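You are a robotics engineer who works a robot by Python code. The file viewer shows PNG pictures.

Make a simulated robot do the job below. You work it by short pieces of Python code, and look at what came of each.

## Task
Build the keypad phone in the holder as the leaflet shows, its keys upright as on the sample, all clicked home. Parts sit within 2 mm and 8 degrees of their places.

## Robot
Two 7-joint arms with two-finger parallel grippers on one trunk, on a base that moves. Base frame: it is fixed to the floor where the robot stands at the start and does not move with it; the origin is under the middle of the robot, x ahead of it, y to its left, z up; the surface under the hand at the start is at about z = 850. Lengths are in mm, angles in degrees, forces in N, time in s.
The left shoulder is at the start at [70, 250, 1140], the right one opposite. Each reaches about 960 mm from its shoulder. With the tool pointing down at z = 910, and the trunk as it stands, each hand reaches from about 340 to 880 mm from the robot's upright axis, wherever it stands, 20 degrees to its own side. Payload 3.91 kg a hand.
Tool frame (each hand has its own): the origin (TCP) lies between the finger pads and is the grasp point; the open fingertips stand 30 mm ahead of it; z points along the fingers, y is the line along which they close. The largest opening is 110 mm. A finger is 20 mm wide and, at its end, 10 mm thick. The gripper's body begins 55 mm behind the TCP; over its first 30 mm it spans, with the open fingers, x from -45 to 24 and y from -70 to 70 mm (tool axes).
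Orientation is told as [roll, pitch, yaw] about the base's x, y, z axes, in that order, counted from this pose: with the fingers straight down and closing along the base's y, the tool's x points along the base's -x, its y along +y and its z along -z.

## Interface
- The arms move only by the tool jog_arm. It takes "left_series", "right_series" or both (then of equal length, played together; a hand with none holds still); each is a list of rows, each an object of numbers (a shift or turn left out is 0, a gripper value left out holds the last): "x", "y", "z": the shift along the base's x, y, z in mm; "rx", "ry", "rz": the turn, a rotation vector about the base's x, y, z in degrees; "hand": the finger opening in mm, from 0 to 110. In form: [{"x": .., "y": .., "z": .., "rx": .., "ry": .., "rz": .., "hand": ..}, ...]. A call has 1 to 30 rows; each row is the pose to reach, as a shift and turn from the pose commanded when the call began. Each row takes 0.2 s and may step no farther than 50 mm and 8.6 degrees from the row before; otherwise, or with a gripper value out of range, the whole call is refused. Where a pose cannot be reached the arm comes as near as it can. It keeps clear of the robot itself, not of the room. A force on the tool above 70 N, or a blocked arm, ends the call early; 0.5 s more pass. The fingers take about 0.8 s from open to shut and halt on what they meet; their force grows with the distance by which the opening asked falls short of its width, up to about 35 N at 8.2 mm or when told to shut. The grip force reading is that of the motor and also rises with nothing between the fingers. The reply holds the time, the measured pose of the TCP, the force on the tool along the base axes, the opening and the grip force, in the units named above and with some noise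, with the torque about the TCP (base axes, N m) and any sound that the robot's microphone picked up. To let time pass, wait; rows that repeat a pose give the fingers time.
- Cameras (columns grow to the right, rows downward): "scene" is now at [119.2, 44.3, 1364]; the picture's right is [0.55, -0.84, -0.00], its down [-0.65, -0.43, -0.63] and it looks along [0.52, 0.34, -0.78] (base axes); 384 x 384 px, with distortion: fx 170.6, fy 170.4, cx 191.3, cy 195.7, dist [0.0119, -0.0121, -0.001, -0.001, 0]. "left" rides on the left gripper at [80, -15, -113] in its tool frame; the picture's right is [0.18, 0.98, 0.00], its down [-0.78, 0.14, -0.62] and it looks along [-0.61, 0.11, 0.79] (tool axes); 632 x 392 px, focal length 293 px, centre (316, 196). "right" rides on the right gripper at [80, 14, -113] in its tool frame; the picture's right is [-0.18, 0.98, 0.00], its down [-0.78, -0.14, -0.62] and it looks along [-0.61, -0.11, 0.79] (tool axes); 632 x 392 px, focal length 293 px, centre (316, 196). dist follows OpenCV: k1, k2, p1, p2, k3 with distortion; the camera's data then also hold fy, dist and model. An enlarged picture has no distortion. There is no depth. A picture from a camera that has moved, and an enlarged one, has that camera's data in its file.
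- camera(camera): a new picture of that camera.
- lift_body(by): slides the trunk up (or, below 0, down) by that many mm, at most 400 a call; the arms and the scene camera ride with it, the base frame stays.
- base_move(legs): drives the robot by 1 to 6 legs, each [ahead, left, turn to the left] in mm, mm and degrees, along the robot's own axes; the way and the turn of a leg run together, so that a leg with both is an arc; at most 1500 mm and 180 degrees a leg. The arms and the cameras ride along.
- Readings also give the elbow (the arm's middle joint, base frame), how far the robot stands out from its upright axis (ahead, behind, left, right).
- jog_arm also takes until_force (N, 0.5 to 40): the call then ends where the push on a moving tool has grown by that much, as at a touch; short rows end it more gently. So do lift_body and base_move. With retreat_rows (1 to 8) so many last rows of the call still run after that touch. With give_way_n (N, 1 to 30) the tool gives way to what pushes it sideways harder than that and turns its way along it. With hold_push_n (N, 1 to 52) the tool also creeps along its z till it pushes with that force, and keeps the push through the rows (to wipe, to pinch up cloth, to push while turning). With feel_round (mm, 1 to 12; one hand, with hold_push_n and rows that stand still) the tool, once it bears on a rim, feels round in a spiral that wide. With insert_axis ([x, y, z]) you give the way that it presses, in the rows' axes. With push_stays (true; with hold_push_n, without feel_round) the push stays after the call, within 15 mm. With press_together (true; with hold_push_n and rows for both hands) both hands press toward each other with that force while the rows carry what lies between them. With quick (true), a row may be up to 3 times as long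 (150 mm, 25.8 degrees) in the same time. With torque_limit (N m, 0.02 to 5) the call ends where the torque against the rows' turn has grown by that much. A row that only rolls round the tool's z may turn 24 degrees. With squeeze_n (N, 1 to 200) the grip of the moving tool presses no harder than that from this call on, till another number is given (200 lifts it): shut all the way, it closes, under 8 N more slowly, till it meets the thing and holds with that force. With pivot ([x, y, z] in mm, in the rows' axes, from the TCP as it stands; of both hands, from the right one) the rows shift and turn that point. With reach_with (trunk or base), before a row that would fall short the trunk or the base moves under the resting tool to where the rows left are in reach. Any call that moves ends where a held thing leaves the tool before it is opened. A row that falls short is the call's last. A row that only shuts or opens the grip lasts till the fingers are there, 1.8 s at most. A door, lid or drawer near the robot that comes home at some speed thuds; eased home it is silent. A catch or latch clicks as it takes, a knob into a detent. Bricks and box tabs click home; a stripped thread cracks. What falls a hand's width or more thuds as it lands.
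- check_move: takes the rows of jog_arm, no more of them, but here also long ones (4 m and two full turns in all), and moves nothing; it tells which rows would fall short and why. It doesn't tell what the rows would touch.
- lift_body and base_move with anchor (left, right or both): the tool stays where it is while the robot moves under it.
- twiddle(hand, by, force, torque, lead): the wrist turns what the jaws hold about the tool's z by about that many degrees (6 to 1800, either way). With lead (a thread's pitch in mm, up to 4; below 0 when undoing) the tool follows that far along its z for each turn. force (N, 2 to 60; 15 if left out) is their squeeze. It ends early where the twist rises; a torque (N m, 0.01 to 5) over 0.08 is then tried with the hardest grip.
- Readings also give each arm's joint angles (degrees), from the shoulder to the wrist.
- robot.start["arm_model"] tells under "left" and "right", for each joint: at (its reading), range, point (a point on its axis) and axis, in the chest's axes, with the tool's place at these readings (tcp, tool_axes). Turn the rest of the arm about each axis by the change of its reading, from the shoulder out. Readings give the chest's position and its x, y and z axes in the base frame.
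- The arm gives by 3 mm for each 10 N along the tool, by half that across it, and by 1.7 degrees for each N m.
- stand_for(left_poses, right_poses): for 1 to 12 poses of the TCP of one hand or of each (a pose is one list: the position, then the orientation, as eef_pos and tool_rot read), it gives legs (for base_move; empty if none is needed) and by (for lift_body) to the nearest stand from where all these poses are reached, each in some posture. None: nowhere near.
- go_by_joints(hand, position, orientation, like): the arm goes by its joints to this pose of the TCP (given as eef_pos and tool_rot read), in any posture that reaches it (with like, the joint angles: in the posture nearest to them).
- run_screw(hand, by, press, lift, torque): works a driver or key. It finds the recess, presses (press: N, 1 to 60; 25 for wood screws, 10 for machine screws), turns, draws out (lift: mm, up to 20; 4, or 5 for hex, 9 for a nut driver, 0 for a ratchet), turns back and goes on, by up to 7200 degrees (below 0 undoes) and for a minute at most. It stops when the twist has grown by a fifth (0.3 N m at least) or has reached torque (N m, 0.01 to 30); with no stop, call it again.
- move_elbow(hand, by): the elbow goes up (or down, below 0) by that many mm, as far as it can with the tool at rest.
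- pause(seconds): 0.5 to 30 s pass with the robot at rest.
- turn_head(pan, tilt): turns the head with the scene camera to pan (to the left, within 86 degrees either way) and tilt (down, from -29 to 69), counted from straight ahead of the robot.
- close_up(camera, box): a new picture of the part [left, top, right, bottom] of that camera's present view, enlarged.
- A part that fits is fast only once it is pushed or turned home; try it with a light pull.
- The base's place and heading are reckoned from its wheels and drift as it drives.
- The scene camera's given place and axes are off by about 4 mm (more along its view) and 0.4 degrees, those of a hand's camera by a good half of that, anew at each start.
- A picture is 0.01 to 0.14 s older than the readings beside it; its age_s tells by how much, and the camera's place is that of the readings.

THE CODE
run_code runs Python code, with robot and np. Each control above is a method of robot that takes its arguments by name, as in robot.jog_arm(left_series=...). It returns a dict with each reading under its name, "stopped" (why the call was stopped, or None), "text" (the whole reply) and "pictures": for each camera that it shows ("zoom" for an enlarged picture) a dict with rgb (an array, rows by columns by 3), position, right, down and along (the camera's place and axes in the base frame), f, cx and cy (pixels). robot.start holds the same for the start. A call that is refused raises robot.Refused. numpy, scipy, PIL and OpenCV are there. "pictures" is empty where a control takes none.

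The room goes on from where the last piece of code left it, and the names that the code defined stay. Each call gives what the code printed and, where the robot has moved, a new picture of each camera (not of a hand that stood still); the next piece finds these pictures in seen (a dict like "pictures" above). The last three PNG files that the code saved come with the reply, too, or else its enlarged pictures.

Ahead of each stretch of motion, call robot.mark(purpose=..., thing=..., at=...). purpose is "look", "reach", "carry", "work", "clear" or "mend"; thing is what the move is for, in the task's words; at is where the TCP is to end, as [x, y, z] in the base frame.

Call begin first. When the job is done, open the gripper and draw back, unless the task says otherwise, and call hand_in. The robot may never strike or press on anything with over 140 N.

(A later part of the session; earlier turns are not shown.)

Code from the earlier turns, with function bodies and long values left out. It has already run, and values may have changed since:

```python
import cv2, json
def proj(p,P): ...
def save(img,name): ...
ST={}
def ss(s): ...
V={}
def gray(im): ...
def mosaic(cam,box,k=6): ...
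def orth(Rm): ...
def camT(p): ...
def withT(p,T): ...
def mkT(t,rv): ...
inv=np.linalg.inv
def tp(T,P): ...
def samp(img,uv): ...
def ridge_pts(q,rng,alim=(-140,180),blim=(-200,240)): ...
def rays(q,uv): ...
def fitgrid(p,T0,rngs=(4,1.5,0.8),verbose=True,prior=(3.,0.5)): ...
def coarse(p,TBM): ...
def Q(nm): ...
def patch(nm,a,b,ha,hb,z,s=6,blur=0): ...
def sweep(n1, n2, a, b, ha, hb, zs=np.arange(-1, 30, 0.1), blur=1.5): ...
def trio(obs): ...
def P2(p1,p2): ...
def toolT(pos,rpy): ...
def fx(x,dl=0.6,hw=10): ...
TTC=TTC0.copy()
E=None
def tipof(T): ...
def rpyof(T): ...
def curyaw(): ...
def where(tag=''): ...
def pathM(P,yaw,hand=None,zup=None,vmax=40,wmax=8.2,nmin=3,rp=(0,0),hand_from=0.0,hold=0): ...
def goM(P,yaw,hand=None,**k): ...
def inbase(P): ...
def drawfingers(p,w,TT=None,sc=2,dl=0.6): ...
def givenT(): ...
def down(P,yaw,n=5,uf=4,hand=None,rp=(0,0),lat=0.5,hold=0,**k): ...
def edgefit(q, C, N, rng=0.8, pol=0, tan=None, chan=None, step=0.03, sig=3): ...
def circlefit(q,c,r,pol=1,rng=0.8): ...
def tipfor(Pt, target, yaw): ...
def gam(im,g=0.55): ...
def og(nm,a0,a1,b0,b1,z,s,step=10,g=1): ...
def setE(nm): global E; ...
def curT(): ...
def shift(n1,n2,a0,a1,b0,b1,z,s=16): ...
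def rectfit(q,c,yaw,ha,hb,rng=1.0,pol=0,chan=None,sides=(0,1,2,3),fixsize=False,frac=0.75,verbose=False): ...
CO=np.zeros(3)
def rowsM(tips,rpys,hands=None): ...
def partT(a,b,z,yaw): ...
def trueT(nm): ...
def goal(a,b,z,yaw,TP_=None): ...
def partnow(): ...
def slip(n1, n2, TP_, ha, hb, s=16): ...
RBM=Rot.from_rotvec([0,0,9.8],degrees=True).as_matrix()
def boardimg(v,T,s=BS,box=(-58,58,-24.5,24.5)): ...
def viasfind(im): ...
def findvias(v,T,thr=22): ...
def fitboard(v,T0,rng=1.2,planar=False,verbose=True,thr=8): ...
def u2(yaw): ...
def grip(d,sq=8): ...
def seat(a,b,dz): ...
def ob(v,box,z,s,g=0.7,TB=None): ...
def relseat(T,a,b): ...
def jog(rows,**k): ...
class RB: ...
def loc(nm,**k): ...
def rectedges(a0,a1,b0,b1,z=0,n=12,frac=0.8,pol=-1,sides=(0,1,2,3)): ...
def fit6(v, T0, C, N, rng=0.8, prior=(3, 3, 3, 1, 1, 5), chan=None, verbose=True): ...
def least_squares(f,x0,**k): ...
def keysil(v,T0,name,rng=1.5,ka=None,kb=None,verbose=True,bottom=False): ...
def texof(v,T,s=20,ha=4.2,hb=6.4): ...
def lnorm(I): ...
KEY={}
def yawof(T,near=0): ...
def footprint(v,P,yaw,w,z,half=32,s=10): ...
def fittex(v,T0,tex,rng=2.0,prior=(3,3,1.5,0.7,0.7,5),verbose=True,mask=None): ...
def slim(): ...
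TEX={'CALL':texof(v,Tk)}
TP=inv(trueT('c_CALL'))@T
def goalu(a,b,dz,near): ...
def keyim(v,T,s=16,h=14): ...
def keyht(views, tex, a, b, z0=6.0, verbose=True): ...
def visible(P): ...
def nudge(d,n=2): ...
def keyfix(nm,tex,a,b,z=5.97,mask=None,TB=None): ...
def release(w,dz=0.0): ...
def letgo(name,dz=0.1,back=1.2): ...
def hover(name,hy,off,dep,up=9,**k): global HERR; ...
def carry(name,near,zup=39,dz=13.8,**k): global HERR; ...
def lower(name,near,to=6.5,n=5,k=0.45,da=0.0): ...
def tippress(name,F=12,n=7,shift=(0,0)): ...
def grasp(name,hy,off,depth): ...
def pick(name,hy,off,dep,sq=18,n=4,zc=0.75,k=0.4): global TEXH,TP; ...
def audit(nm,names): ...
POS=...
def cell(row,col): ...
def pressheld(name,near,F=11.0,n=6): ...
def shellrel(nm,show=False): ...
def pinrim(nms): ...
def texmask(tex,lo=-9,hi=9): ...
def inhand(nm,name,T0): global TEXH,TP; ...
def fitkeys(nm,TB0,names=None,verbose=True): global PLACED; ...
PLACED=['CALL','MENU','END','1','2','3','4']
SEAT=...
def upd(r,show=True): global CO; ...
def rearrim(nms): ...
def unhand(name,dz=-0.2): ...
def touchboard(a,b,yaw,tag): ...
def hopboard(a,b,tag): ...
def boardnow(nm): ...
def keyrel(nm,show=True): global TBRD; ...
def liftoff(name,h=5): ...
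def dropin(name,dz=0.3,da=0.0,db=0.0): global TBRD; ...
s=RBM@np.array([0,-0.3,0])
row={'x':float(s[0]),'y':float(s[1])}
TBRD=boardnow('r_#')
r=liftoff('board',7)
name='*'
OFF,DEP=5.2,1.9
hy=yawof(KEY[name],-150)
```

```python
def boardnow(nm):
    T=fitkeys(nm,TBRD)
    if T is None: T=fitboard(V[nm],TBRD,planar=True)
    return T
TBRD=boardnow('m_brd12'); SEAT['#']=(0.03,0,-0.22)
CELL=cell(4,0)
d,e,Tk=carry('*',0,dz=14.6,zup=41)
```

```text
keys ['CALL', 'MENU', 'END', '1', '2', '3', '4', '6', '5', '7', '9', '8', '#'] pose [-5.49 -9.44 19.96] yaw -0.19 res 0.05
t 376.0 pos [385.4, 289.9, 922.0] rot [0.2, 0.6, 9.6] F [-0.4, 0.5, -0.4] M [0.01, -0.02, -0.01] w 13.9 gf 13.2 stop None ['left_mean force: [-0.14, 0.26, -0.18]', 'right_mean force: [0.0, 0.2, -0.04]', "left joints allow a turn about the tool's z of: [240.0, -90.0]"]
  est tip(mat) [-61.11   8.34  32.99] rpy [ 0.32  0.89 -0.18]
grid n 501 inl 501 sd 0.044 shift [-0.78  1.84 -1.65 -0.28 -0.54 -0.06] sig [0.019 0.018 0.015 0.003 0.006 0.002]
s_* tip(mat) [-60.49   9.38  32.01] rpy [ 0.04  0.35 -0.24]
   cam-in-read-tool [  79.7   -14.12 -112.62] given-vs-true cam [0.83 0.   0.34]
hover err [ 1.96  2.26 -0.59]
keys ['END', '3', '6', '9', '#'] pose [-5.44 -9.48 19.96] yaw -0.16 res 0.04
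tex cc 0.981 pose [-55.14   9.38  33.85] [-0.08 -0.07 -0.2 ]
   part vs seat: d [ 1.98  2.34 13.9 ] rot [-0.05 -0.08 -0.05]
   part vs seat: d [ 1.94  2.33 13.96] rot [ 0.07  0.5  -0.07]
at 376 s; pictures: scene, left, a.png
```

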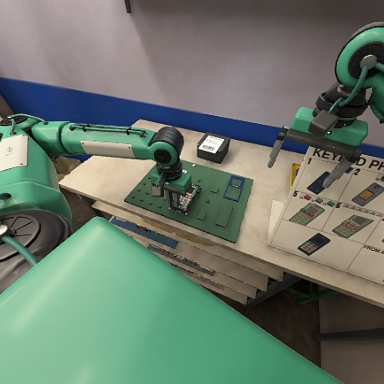

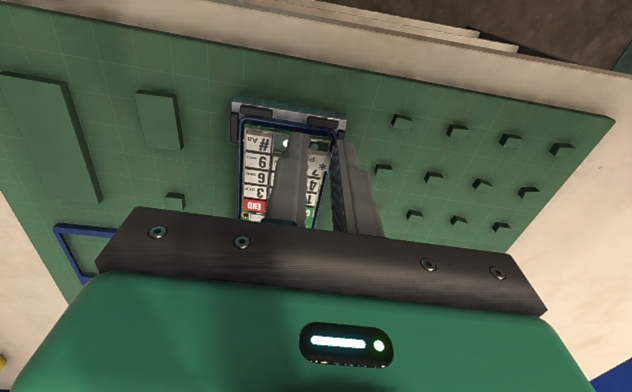

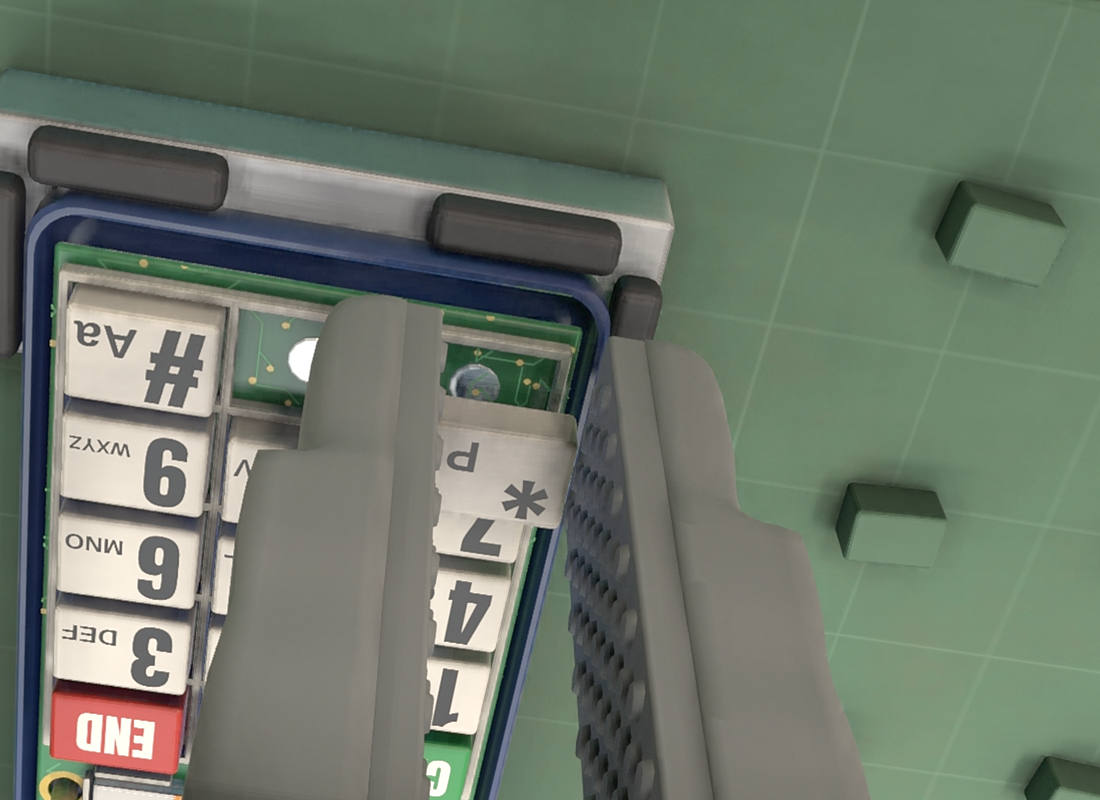

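```python
d,e,Tk=lower('*',0,to=6.7,n=7,k=0.15)
print('tip in board',tp(inv(TBRD),tipof(curT())).round(2))
if d[2]<7.7 and np.abs(d[:2]).max()<0.6:
    print(pressheld('*',0,F=8.8,n=6)); print(CO)
```

```text
t 377.8 pos [383.6, 285.7, 915.7] rot [0.3, 0.0, 9.5] F [0.1, 0.0, 0.4] M [0.04, -0.03, -0.01] w 13.9 gf 13.4 stop None ["left joints allow a turn about the tool's z of: [250.0, -90.0]"]
  est tip(mat) [-62.64   5.58  25.71] rpy [ 0.14 -0.25 -0.33]
grid n 456 inl 456 sd 0.044 shift [ 0.17  0.55 -0.32  0.04  0.16  0.08] sig [0.02  0.018 0.016 0.003 0.007 0.003]
i_* tip(mat) [-62.91   6.35  25.17] rpy [ 0.18 -0.08 -0.25]
   cam-in-read-tool [  79.27  -12.01 -111.76] given-vs-true cam [ 1.14  1.6  -0.17]
keys ['3', '6', '9', '#'] pose [-5.44 -9.93 19.96] yaw 0.16 res 0.03
tex cc 0.981 pose [-57.59   6.34  27.05] [ 0.06 -0.53 -0.22]
   part vs seat: d [-0.37  0.03  7.1 ] rot [ 0.09 -0.53 -0.38]
   part vs seat: d [-0.41  0.02  7.15] rot [ 0.21  0.06 -0.41]
tip in board [-57.43  16.43   5.21]
t 379.2 pos [384.0, 286.4, 913.0] rot [0.2, -0.2, 9.6] F [0.4, 0.8, 7.4] M [0.02, -0.07, 0.01] w 13.9 gf 13.2 stop None ['left_mean force: [0.5, 0.04, 6.19]', 'right_mean force: [-0.12, 0.12, -0.09]', "left joints allow a turn about the tool's z of: [250.0, -90.0]", 'heard: snap, pop']
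grid n 445 inl 445 sd 0.043 shift [-0.32 -0.69  0.56  0.1  -0.03 -0.09] sig [0.02  0.018 0.016 0.003 0.007 0.002]
p_* tip(mat) [-62.5    6.34  23.11] rpy [ 0.17 -0.32 -0.24]
   cam-in-read-tool [  79.8   -14.44 -112.73] given-vs-true cam [ 0.91 -0.14  0.22]
keys ['3', '6', '9', '#'] pose [-5.57 -9.92 19.96] yaw 0.16 res 0.04
tex cc 0.978 pose [-57.07   6.36  25.42] [ 0.17 -0.97 -0.1 ]
   part vs seat: d [0.28 0.04 5.47] rot [ 0.2  -0.97 -0.26]
   part vs seat: d [ 0.14 -0.    5.12] rot [ 0.2  -0.17 -0.39]
tip in board [-56.88  16.41   3.15]
(True, array([0.28170724, 0.0396153 , 5.46866259]))
[-0.0669398  -0.04384602 -2.146     ]
at 379 s; pictures: scene, left, a.png
```

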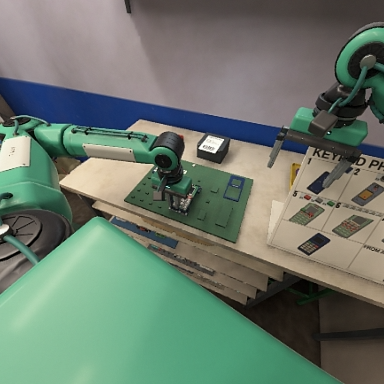

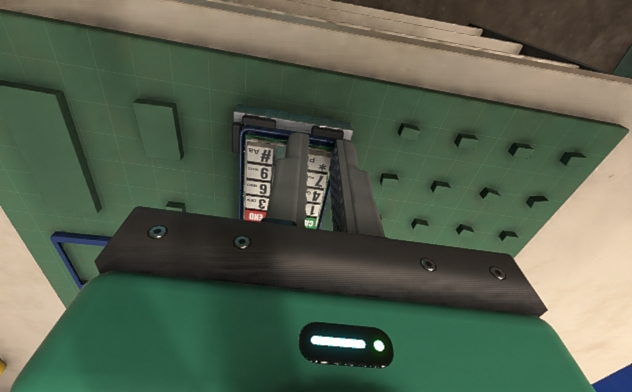

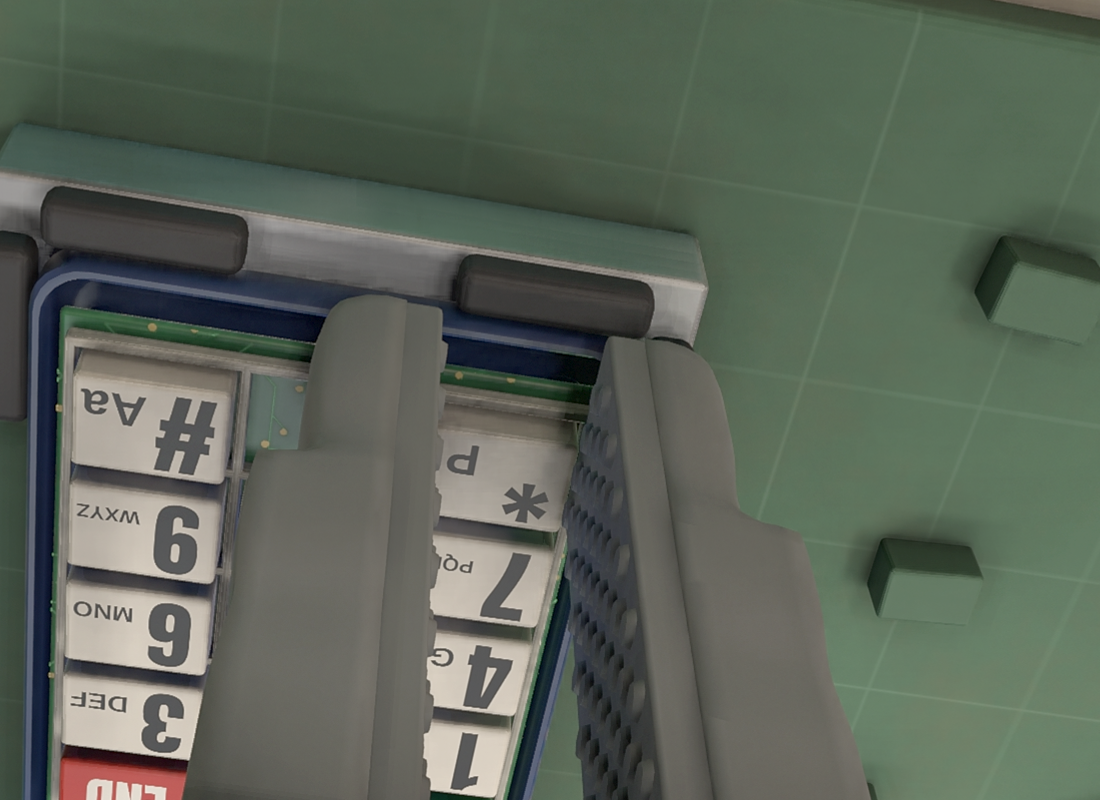

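```python
PLACED.append('*'); SEAT['*']=(0.03,0,-0.3)
r=unhand('*',0.3)
loc('r_*'); TBRD=boardnow('r_*'); print('tip in board',tp(inv(TBRD),tipof(curT())).round(2))
def touchboard(a,b,yaw,tag):
    G=tp(TBRD,[a,b,2.1])
    robot.mark(purpose='mend',thing='board',at=inbase(G))
    r=down(G+[0,0,-1.5],yaw,n=4,uf=3.0,lat=.4,hold=1)
    if 'snap' not in r['text']: r=upd(robot.jog_arm(left_series=[{}]*3,hold_push_n=5))
    loc(tag); print('tip in board',tp(inv(TBRD),tipof(curT())).round(2))
    return r
r=touchboard(-57.8,16.4,-0.2,'m_brd13')
TBRD=boardnow('m_brd13')
for n in ['*','7','#']:
    print('%5s'%n,end=' '); keyfix('m_brd13',TEX[n],*cell(*POS[n]),TB=TBRD)
save(gam(V['m_brd13']['rgb'][400:1300,950:2150],0.7),'a')
```

```text
t 380.2 pos [382.8, 286.5, 911.9] rot [0.4, 0.1, 9.7] F [0.1, 0.1, -0.6] M [0.02, -0.01, -0.01] w 23.0 gf 0.1 stop None ['left_mean force: [-0.14, 0.2, 0.85]', 'right_mean force: [0.13, 0.06, 0.11]', "left joints allow a turn about the tool's z of: [250.0, -90.0]"]
grid n 425 inl 425 sd 0.044 shift [ 0.43  0.58  0.29 -0.26 -0.11 -0.11] sig [0.02  0.018 0.017 0.004 0.007 0.003]
r_* tip(mat) [-63.08   6.51  22.37] rpy [ 0.12 -0.12 -0.25]
   cam-in-read-tool [  79.17  -13.72 -112.46] given-vs-true cam [ 1.1   0.02 -0.33]
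keys ['1', '4', '7', '#', '*'] pose [-5.56 -9.94 19.96] yaw 0.18 res 0.04
tip in board [-57.47  16.62   2.41]
t 381.4 pos [383.3, 286.6, 911.6] rot [0.3, 0.1, 9.7] F [-0.1, -1.0, 0.0] M [-0.02, 0.03, -0.01] w 23.0 gf 0.1 stop stopped in row 4 (left hand): the force on the tool changed by as much as was asked; the commanded pose now lies on the row's line, as far along as the tool got ["left joints allow a turn about the tool's z of: [250.0, -90.0]", 'heard: snap', "stopped in row 4 (left hand): the force on the tool changed by as much as was asked; the commanded pose now lies on the row's line, as far along as the tool got"]
  est tip(mat) [-62.57   6.47  22.07] rpy [ 0.02 -0.12 -0.25]
grid n 428 inl 428 sd 0.044 shift [ 0.12 -0.19  0.02  0.08  0.02  0.  ] sig [0.02  0.018 0.017 0.004 0.007 0.003]
m_brd13 tip(mat) [-62.5    6.48  22.08] rpy [ 0.1  -0.1  -0.25]
   cam-in-read-tool [  79.04  -14.33 -113.64] given-vs-true cam [ 1.1  -0.42  0.82]
tip in board [-56.9   16.59   2.12]
keys ['1', '4', '7', '#', '*'] pose [-5.32 -9.88 19.96] yaw 0.13 res 0.03
    * m_brd13 da 0.05 db 0.01 yaw -0.42 cc 0.993
    7 m_brd13 da 0.03 db 0.01 yaw 0.15 cc 0.995
    # m_brd13 da 0.03 db -0.02 yaw -0.18 cc 0.948
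at 381 s; pictures: scene, left, a.png
```

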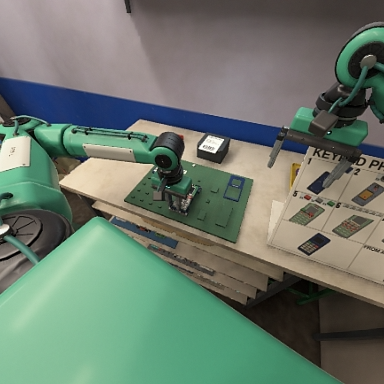

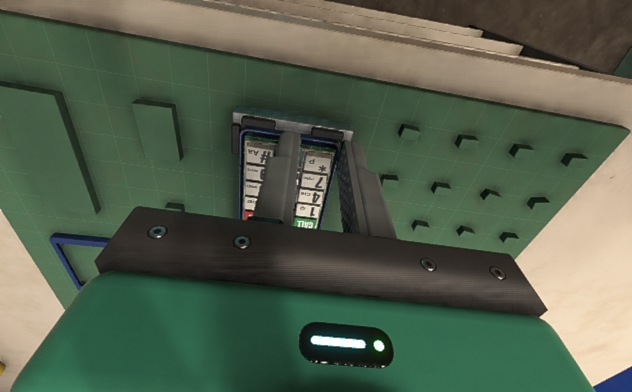

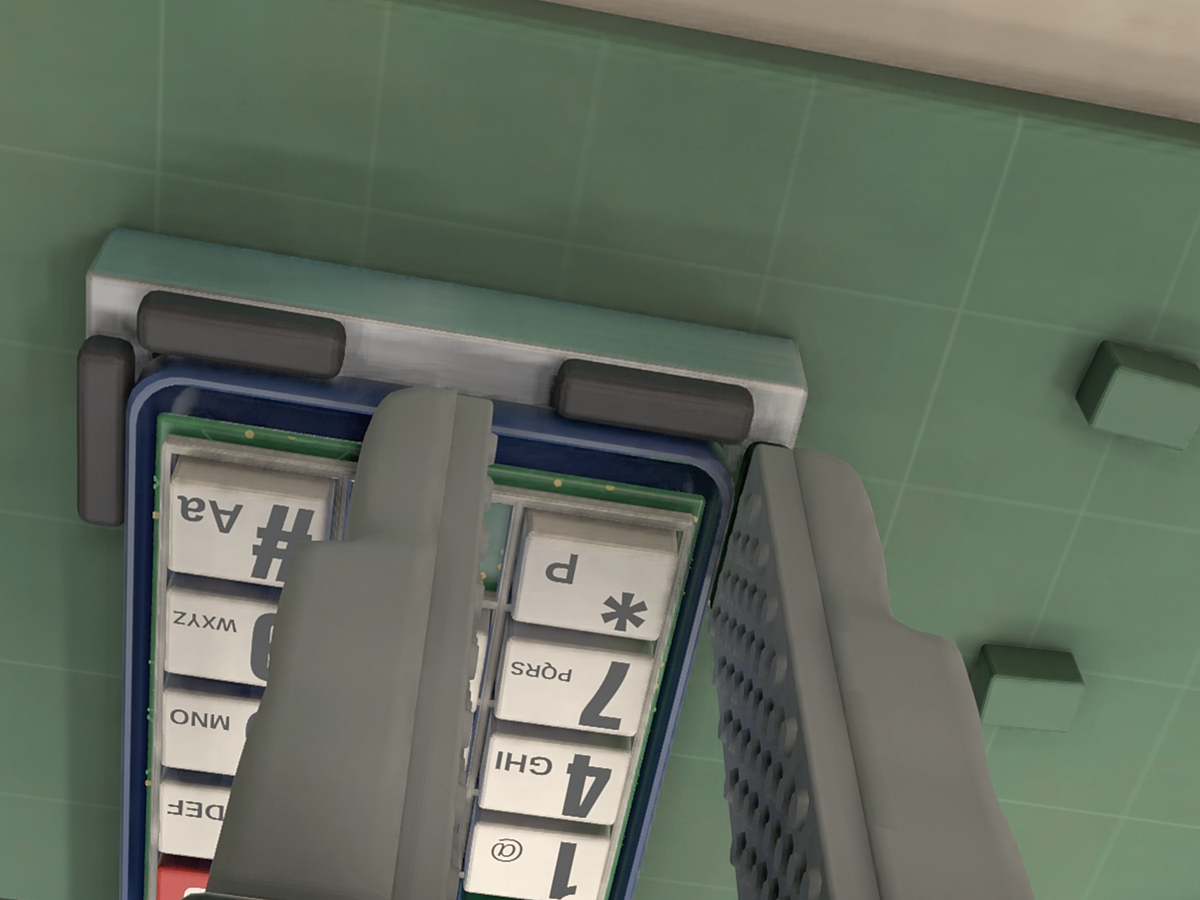

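```python
p=robot.close_up(camera='scene',box=[165,115,245,195])['pictures']['zoom']
im=cv2.resize(gam(p['rgb'],0.6),None,fx=2,fy=2,interpolation=cv2.INTER_CUBIC)
qs=withT(p,E@camT(p))
for z,c in((0,(255,0,0)),):
    for a in range(160,341,20):
        for b in range(-100,101,20):
            uv=proj(qs,np.array([[a,b,z]],float))[0]*2
            cv2.circle(im,(int(uv[0]),int(uv[1])),2,c,-1)
            if b%40==0 and a%40==0: cv2.putText(im,'%d,%d'%(a,b),(int(uv[0]),int(uv[1])),0,0.35,(255,255,0),1)
for z in range(0,101,20):
    uv=proj(qs,np.array([[240,-20,z]],float))[0]*2; cv2.circle(im,(int(uv[0]),int(uv[1])),3,(0,255,255),-1)
save(im,'a')
```

```text
at 381 s; pictures: a.png
```

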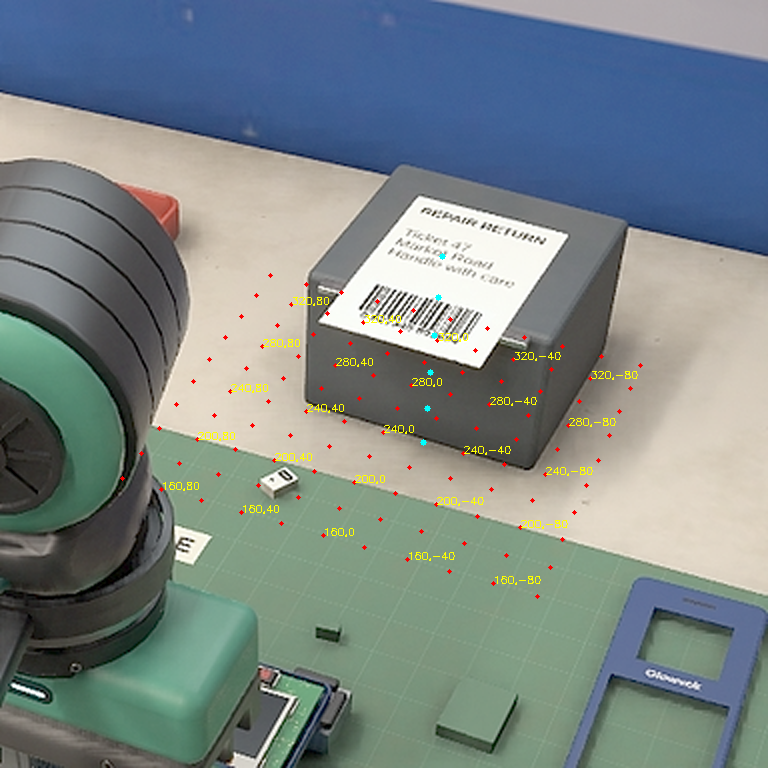

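```python
r=liftoff('board',7); assert 'pop' not in r['text']
name='0'; hy=yawof(KEY[name],-120); OFF,DEP=3.5,1.35
hover(name,hy,OFF,DEP,up=10,zup=38,rng=2.0)
assert 'heard' not in ST['text']
hy=yawof(KEY[name],-120)
pick(name,hy,OFF,DEP,sq=8,k=0.3)
```

```text
t 382.2 pos [383.3, 286.0, 919.4] rot [0.4, 0.1, 9.7] F [-0.4, -0.3, 0.5] M [-0.06, 0.03, 0.0] w 23.0 gf 0.1 stop None ["left joints allow a turn about the tool's z of: [250.0, -90.0]"]
t 386.4 pos [617.7, 360.2, 903.0] rot [-0.3, 0.1, -110.4] F [0.5, 0.1, -0.5] M [-0.01, -0.01, 0.0] w 23.0 gf 0.1 stop None ["left joints allow a turn about the tool's z of: [100.0, -240.0]"]
  est tip(mat) [181.06  38.4   14.22] rpy [-2.0000e-02  3.0000e-02 -1.2035e+02]
grid n 285 inl 285 sd 0.041 shift [-0.37  1.24 -0.84  0.05  0.4   0.27] sig [0.017 0.037 0.028 0.011 0.006 0.005]
h_0 tip(mat) [180.06  39.64  13.5 ] rpy [  -0.39   -0.13 -120.08]
   cam-in-read-tool [  82.59  -14.59 -112.98] given-vs-true cam [ 1.47 -3.64  0.99]
key 0 [180.42  36.07   6.  ] yaw -120.28 res 0.009 [(0, 347, 0.01), (1, 319, 0.01)]
moved [ 0.08 -0.04  0.  ]
hover err [-2.03  0.5  -1.15]
t 387.6 pos [620.4, 361.3, 894.0] rot [0.1, 0.3, -110.2] F [0.0, -1.1, -0.1] M [0.01, 0.0, 0.01] w 23.0 gf 0.1 stop None ["left joints allow a turn about the tool's z of: [100.0, -240.0]"]
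  est tip(mat) [183.11  40.24   4.48] rpy [ 1.0000e-02  7.0000e-02 -1.1988e+02]
grid n 246 inl 246 sd 0.043 shift [-0.68 -1.95 -0.11  0.2   0.05 -0.14] sig [0.02  0.043 0.033 0.013 0.008 0.006]
g_0 tip(mat) [182.11  38.85   4.13] rpy [  -0.13    0.22 -120.02]
   cam-in-read-tool [  79.85  -14.9  -111.71] given-vs-true cam [ 0.59 -3.86 -0.16]
key 0 [180.39  36.09   6.  ] yaw -120.37 res 0.013 [(0, 330, 0.01), (1, 244, 0.01)]
err [0.05 0.25 0.52]
t 389.3 pos [621.2, 360.6, 894.5] rot [0.2, 0.4, -110.1] F [-0.5, -0.4, 0.3] M [-0.02, 0.0, 0.04] w 13.9 gf 9.6 stop None ["left joints allow a turn about the tool's z of: [100.0, -240.0]"]
grid n 247 inl 247 sd 0.041 shift [-0.51  0.71  0.13 -0.19  0.05 -0.11] sig [0.02  0.041 0.033 0.012 0.008 0.006]
c_0 tip(mat) [182.05  38.31   5.04] rpy [ 2.0000e-02  1.2000e-01 -1.2003e+02]
   cam-in-read-tool [  79.54  -14.58 -113.5 ] given-vs-true cam [ 1.22 -5.    1.5 ]
tex cc 0.991 pose [180.78  36.09   6.67] [   0.      0.14 -120.09]
in hand x -2.55 y 0.01 depth 1.64
at 389 s; pictures: scene, left, a.png
```

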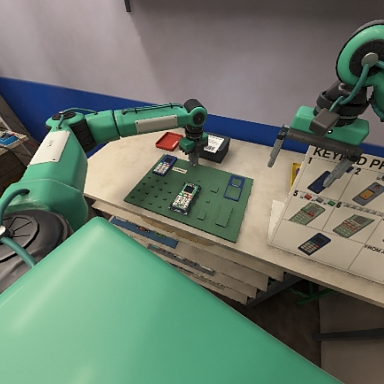

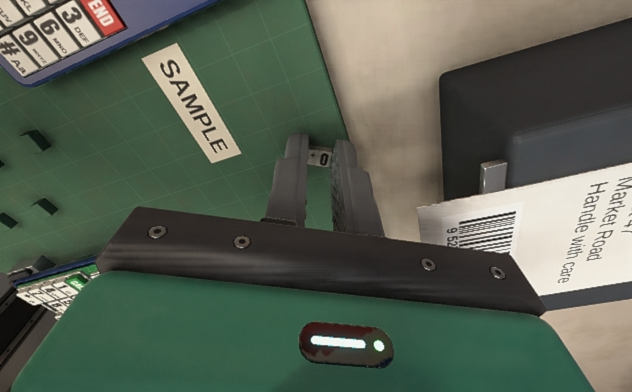

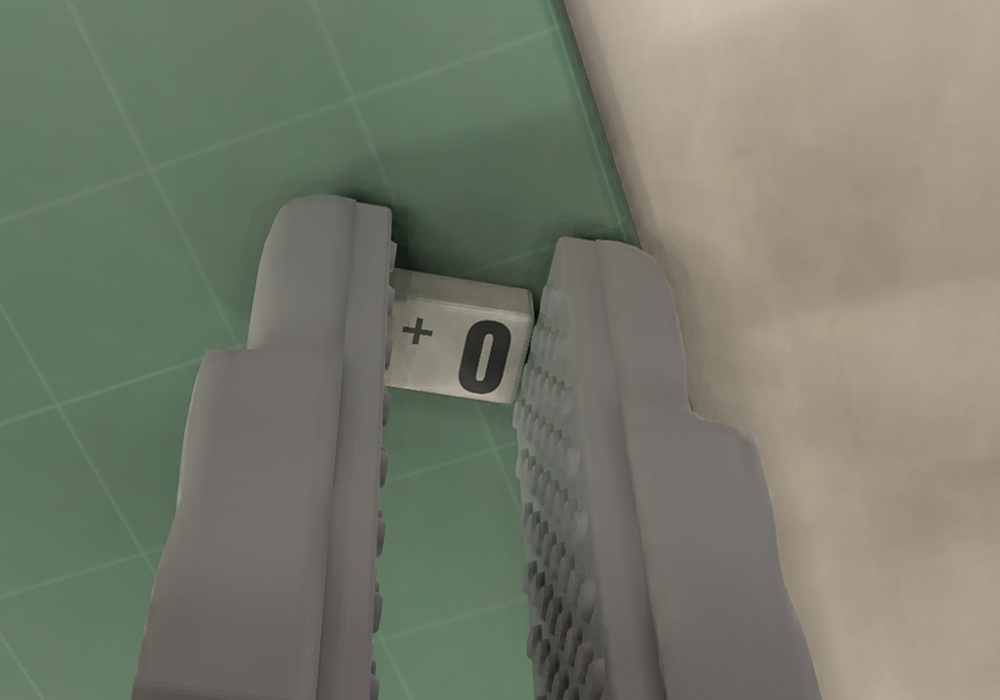

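```python
CELL=cell(4,1)
d,e,Tk=carry('0',0,dz=15.0,zup=42)
T=inhand('s_0','0',trueT('s_0')@TP); relseat(T,*CELL)
```

```text
t 393.7 pos [390.2, 272.8, 923.7] rot [0.3, 0.6, 9.9] F [-0.4, 0.0, 0.2] M [0.0, 0.03, -0.02] w 13.9 gf 9.4 stop None ['left_mean force: [-0.04, 0.23, -0.5]', 'right_mean force: [0.34, -0.3, -0.08]', "left joints allow a turn about the tool's z of: [250.0, -90.0]"]
  est tip(mat) [-60.98  -8.24  35.62] rpy [ 0.15  0.9  -0.03]
grid n 525 inl 525 sd 0.045 shift [ 0.44  0.07 -2.53 -0.05 -0.62  0.06] sig [0.019 0.017 0.016 0.003 0.006 0.002]
s_0 tip(mat) [-58.97  -8.22  33.95] rpy [0.1  0.28 0.03]
   cam-in-read-tool [  80.73  -13.75 -112.83] given-vs-true cam [0.29 0.22 0.41]
hover err [0.64 1.79 0.62]
board n 5 px 0.05 pose [-5.31 -9.88 19.96] [-0.03  0.01  0.12]
tex cc 0.977 pose [-56.72  -8.3   36.22] [ 0.01  0.   -0.03]
   part vs seat: d [ 0.33  1.68 16.25] rot [ 0.04 -0.   -0.15]
   part vs seat: d [ 0.64  1.77 15.61] rot [ 0.12  0.29 -0.15]
tex cc 0.980 pose [-56.76  -8.31  36.3 ] [-0.11  0.05 -0.11]
in hand x -2.19 y -0.09 depth 2.36
   part vs seat: d [ 0.28  1.67 16.34] rot [-0.08  0.04 -0.22]
at 394 s; pictures: scene, left, a.png
```

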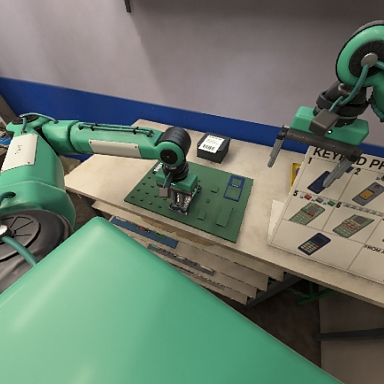

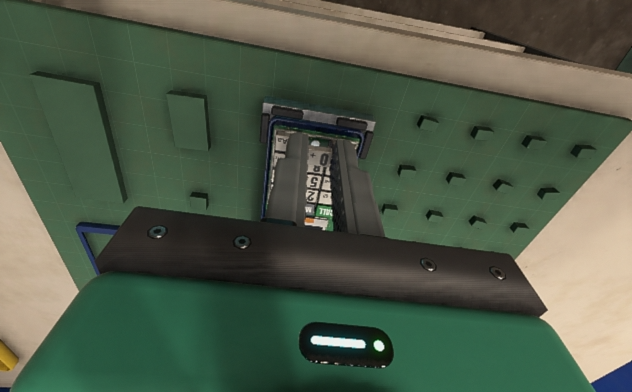

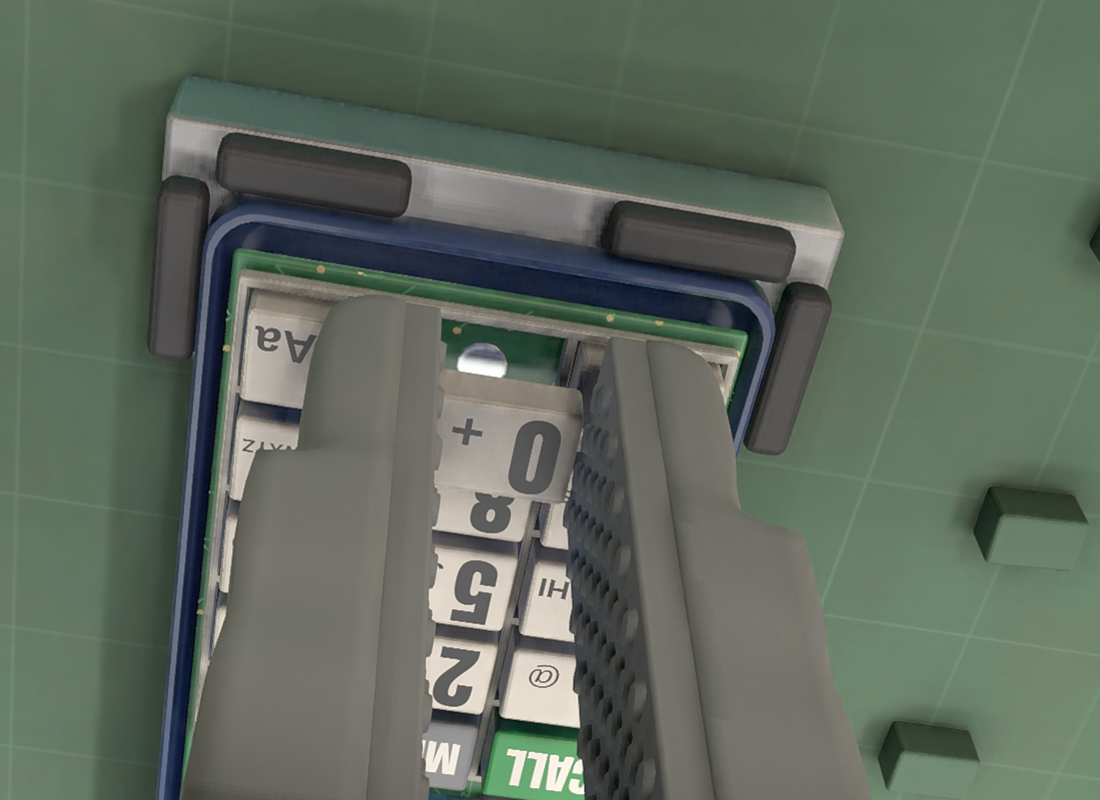

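```python
c=TTC[:3,3]; ray=TP[:3,3]-c; TP[:3,3]=c+ray*((28.35-c[2])/ray[2]); print(TP[:3,3].round(2))
TEXH=texmask(texof('s_0',trueT('s_0')@TP),-4.8,5.8)
d,e,Tk=lower('0',0,to=7.55,n=7,k=0.25)
print('tip in board',tp(inv(TBRD),tipof(curT())).round(2))
```

```text
[-2.6  -0.   28.35]
t 395.8 pos [390.3, 271.1, 916.4] rot [0.4, 0.1, 10.2] F [0.1, 0.4, 0.7] M [-0.03, 0.02, 0.01] w 13.9 gf 9.3 stop stopped in row 8 (left hand): the force on the tool changed by as much as was asked; the commanded pose now lies on the row's line, as far along as the tool got ["left joints allow a turn about the tool's z of: [250.0, -90.0]", "stopped in row 8 (left hand): the force on the tool changed by as much as was asked; the commanded pose now lies on the row's line, as far along as the tool got"]
  est tip(mat) [-58.86  -9.88  26.65] rpy [ 0.2  -0.22  0.33]
grid n 481 inl 481 sd 0.044 shift [-0.16 -0.08 -0.52  0.05  0.11  0.17] sig [0.019 0.017 0.016 0.003 0.006 0.002]
i_0 tip(mat) [-59.35  -9.61  25.99] rpy [ 0.25 -0.11  0.5 ]
   cam-in-read-tool [  80.46  -13.33 -111.76] given-vs-true cam [ 0.69  0.77 -0.14]
board n 2 px 0.29 pose [-5.04 -9.98 19.96] [-0.03  0.01  0.09]
tex cc 0.999 pose [-56.71  -9.59  27.58] [ 0.06 -0.39  0.38]
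   part vs seat: d [0.06 0.47 7.61] rot [ 0.09 -0.39  0.29]
   part vs seat: d [0.03 0.46 7.68] rot [ 0.07 -0.34  0.27]
tip in board [-54.31   0.46   6.02]
at 396 s; pictures: scene, left, a.png
```

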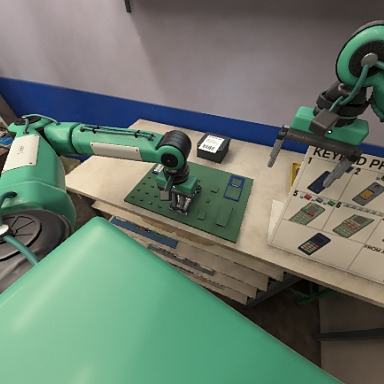

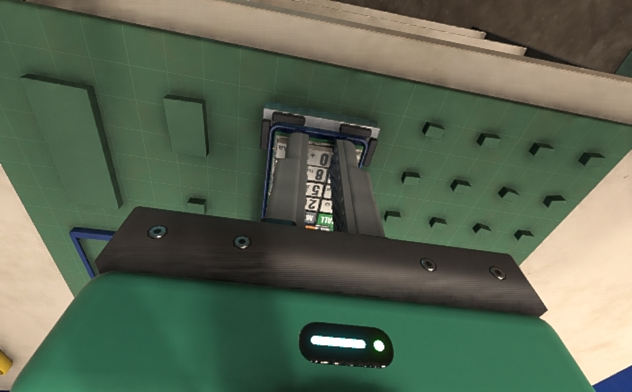

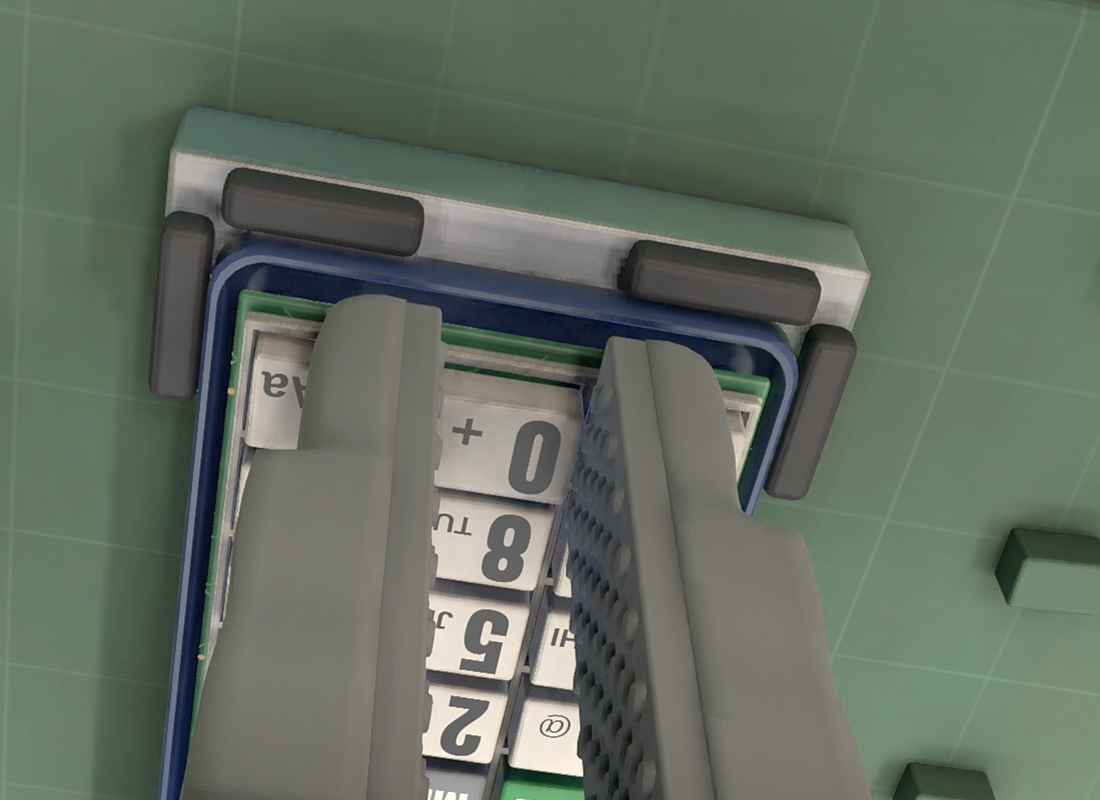

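```python
if dropin('0',0.25,0.0,-0.2):
    print(tippress('0',F=8.6,n=8))
```

```text
t 396.5 pos [390.6, 270.8, 916.4] rot [0.4, 0.2, 10.2] F [1.0, -0.9, 0.6] M [-0.02, 0.04, -0.01] w 23.1 gf 0.2 stop None ["left joints allow a turn about the tool's z of: [250.0, -90.0]"]
grid n 466 inl 466 sd 0.045 shift [-0.61 -0.42  0.01 -0.05 -0.04 -0.  ] sig [0.02  0.018 0.017 0.003 0.007 0.003]
r_0 tip(mat) [-59.67 -10.49  26.04] rpy [ 0.2  -0.05  0.49]
   cam-in-read-tool [  81.98  -13.29 -112.81] given-vs-true cam [-0.21  1.21  0.9 ]
keys ['CALL', 'MENU', '2', '5', '8'] pose [ -5.17 -10.08  19.96] yaw 0.10 res 0.03
seated: da 1.39 db -0.13 top 7.70 rot [-0.32 -0.29  0.38] cc 0.992
at 397 s; pictures: scene, left, b.png
```

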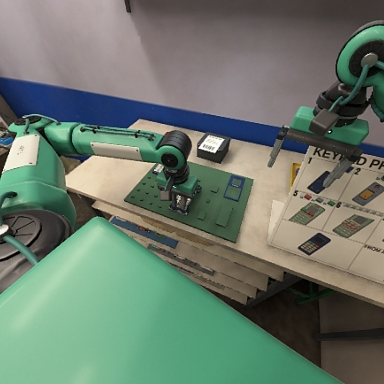

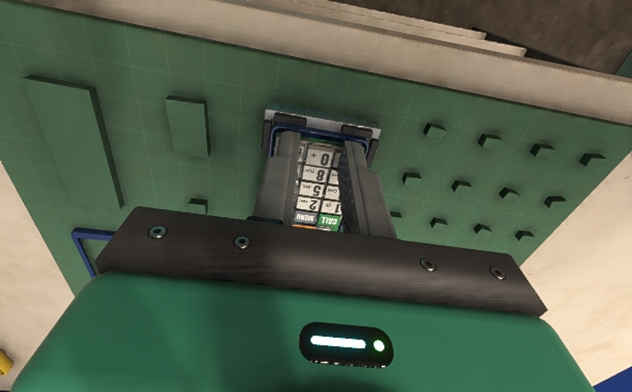

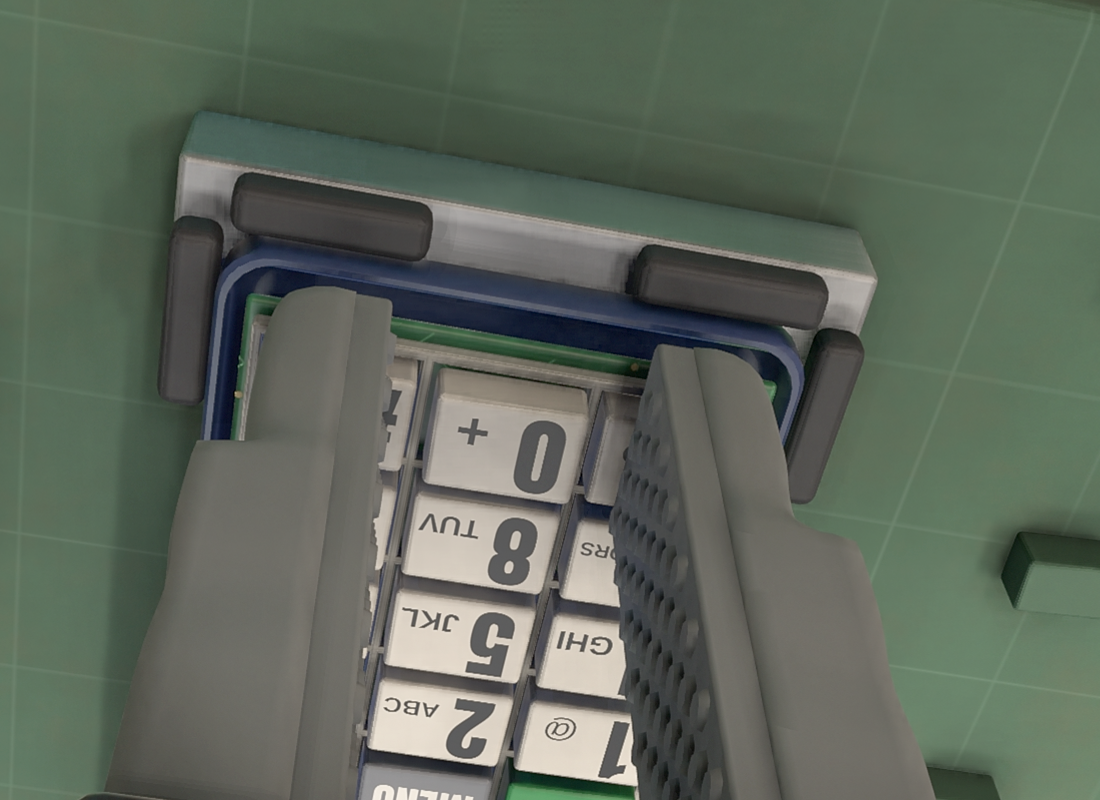

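```python
T,cc=fittex('r_0',TBRD@partT(*CELL,7.2,0),TEX['0'],rng=1.5,prior=(1,1,.6,1,1,3)); relseat(T,*CELL)
T=keysil('r_0',TBRD@partT(*CELL,7.2,0),'0',rng=0.8); relseat(T,*CELL)
save(np.hstack([ob('r_0',(-62,-34,-14,14),7.2,26),ob('r_0',(-62,-34,-14,14),2.1,26)]),'a')
```

```text
tex cc 0.992 pose [-57.1   -9.97  27.54] [-0.31 -0.36  0.33]
   part vs seat: d [-0.2   0.2   7.58] rot [-0.28 -0.37  0.22]
key 0 [-56.88  -9.95  27.16] yaw 0.47 res 0.006 [(0, 384, 0.0), (1, 160, 0.01)]
   part vs seat: d [0.02 0.22 7.2 ] rot [0.   0.   0.36]
at 397 s; pictures: a.png
```

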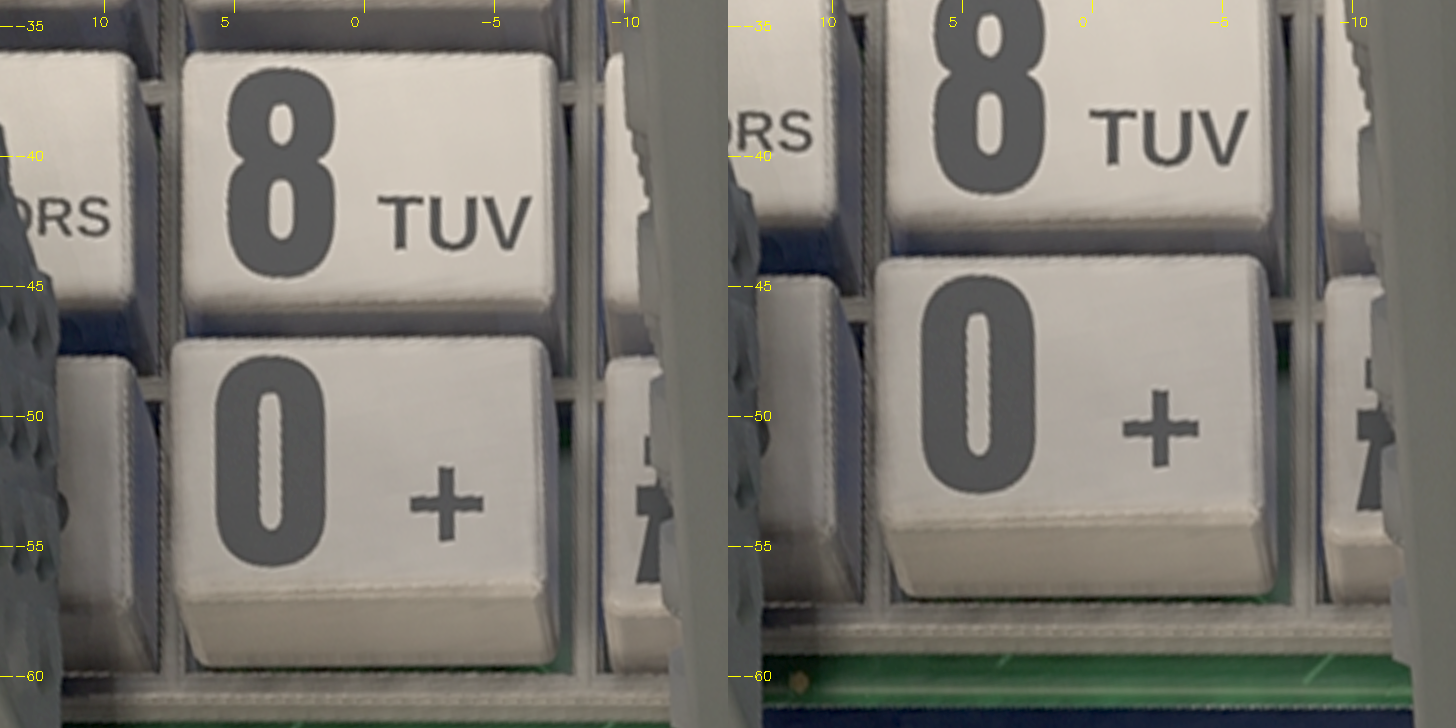

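```python
print(tippress('0',F=8.6,n=8,shift=(-1.2,0.3)))
```

```text
t 399.0 pos [387.9, 270.8, 918.6] rot [0.2, 0.1, 10.3] F [0.3, -0.2, -0.8] M [0.0, 0.01, 0.01] w 0.0 gf 7.0 stop None ["left joints allow a turn about the tool's z of: [250.0, -90.0]"]
t 400.7 pos [390.2, 270.8, 915.6] rot [0.3, 0.0, 10.4] F [0.8, 1.0, 8.6] M [0.04, -0.1, -0.05] w 0.0 gf 6.9 stop None ['left_mean force: [-1.14, 0.94, 6.59]', 'right_mean force: [0.17, -0.09, -0.13]', "left joints allow a turn about the tool's z of: [250.0, -90.0]", 'heard: snap, pop']
grid n 490 inl 490 sd 0.044 shift [-0.28  0.77  0.47  0.05  0.06 -0.16] sig [0.019 0.018 0.016 0.003 0.006 0.003]
p_0 tip(mat) [-60.33  -9.82  25.64] rpy [ 0.15 -0.19  0.53]
   cam-in-read-tool [  81.91  -13.05 -112.37] given-vs-true cam [ 0.14  0.68 -0.01]
tip in board [-55.16   0.36   5.68]
True
at 401 s; pictures: scene, left, a.png
```

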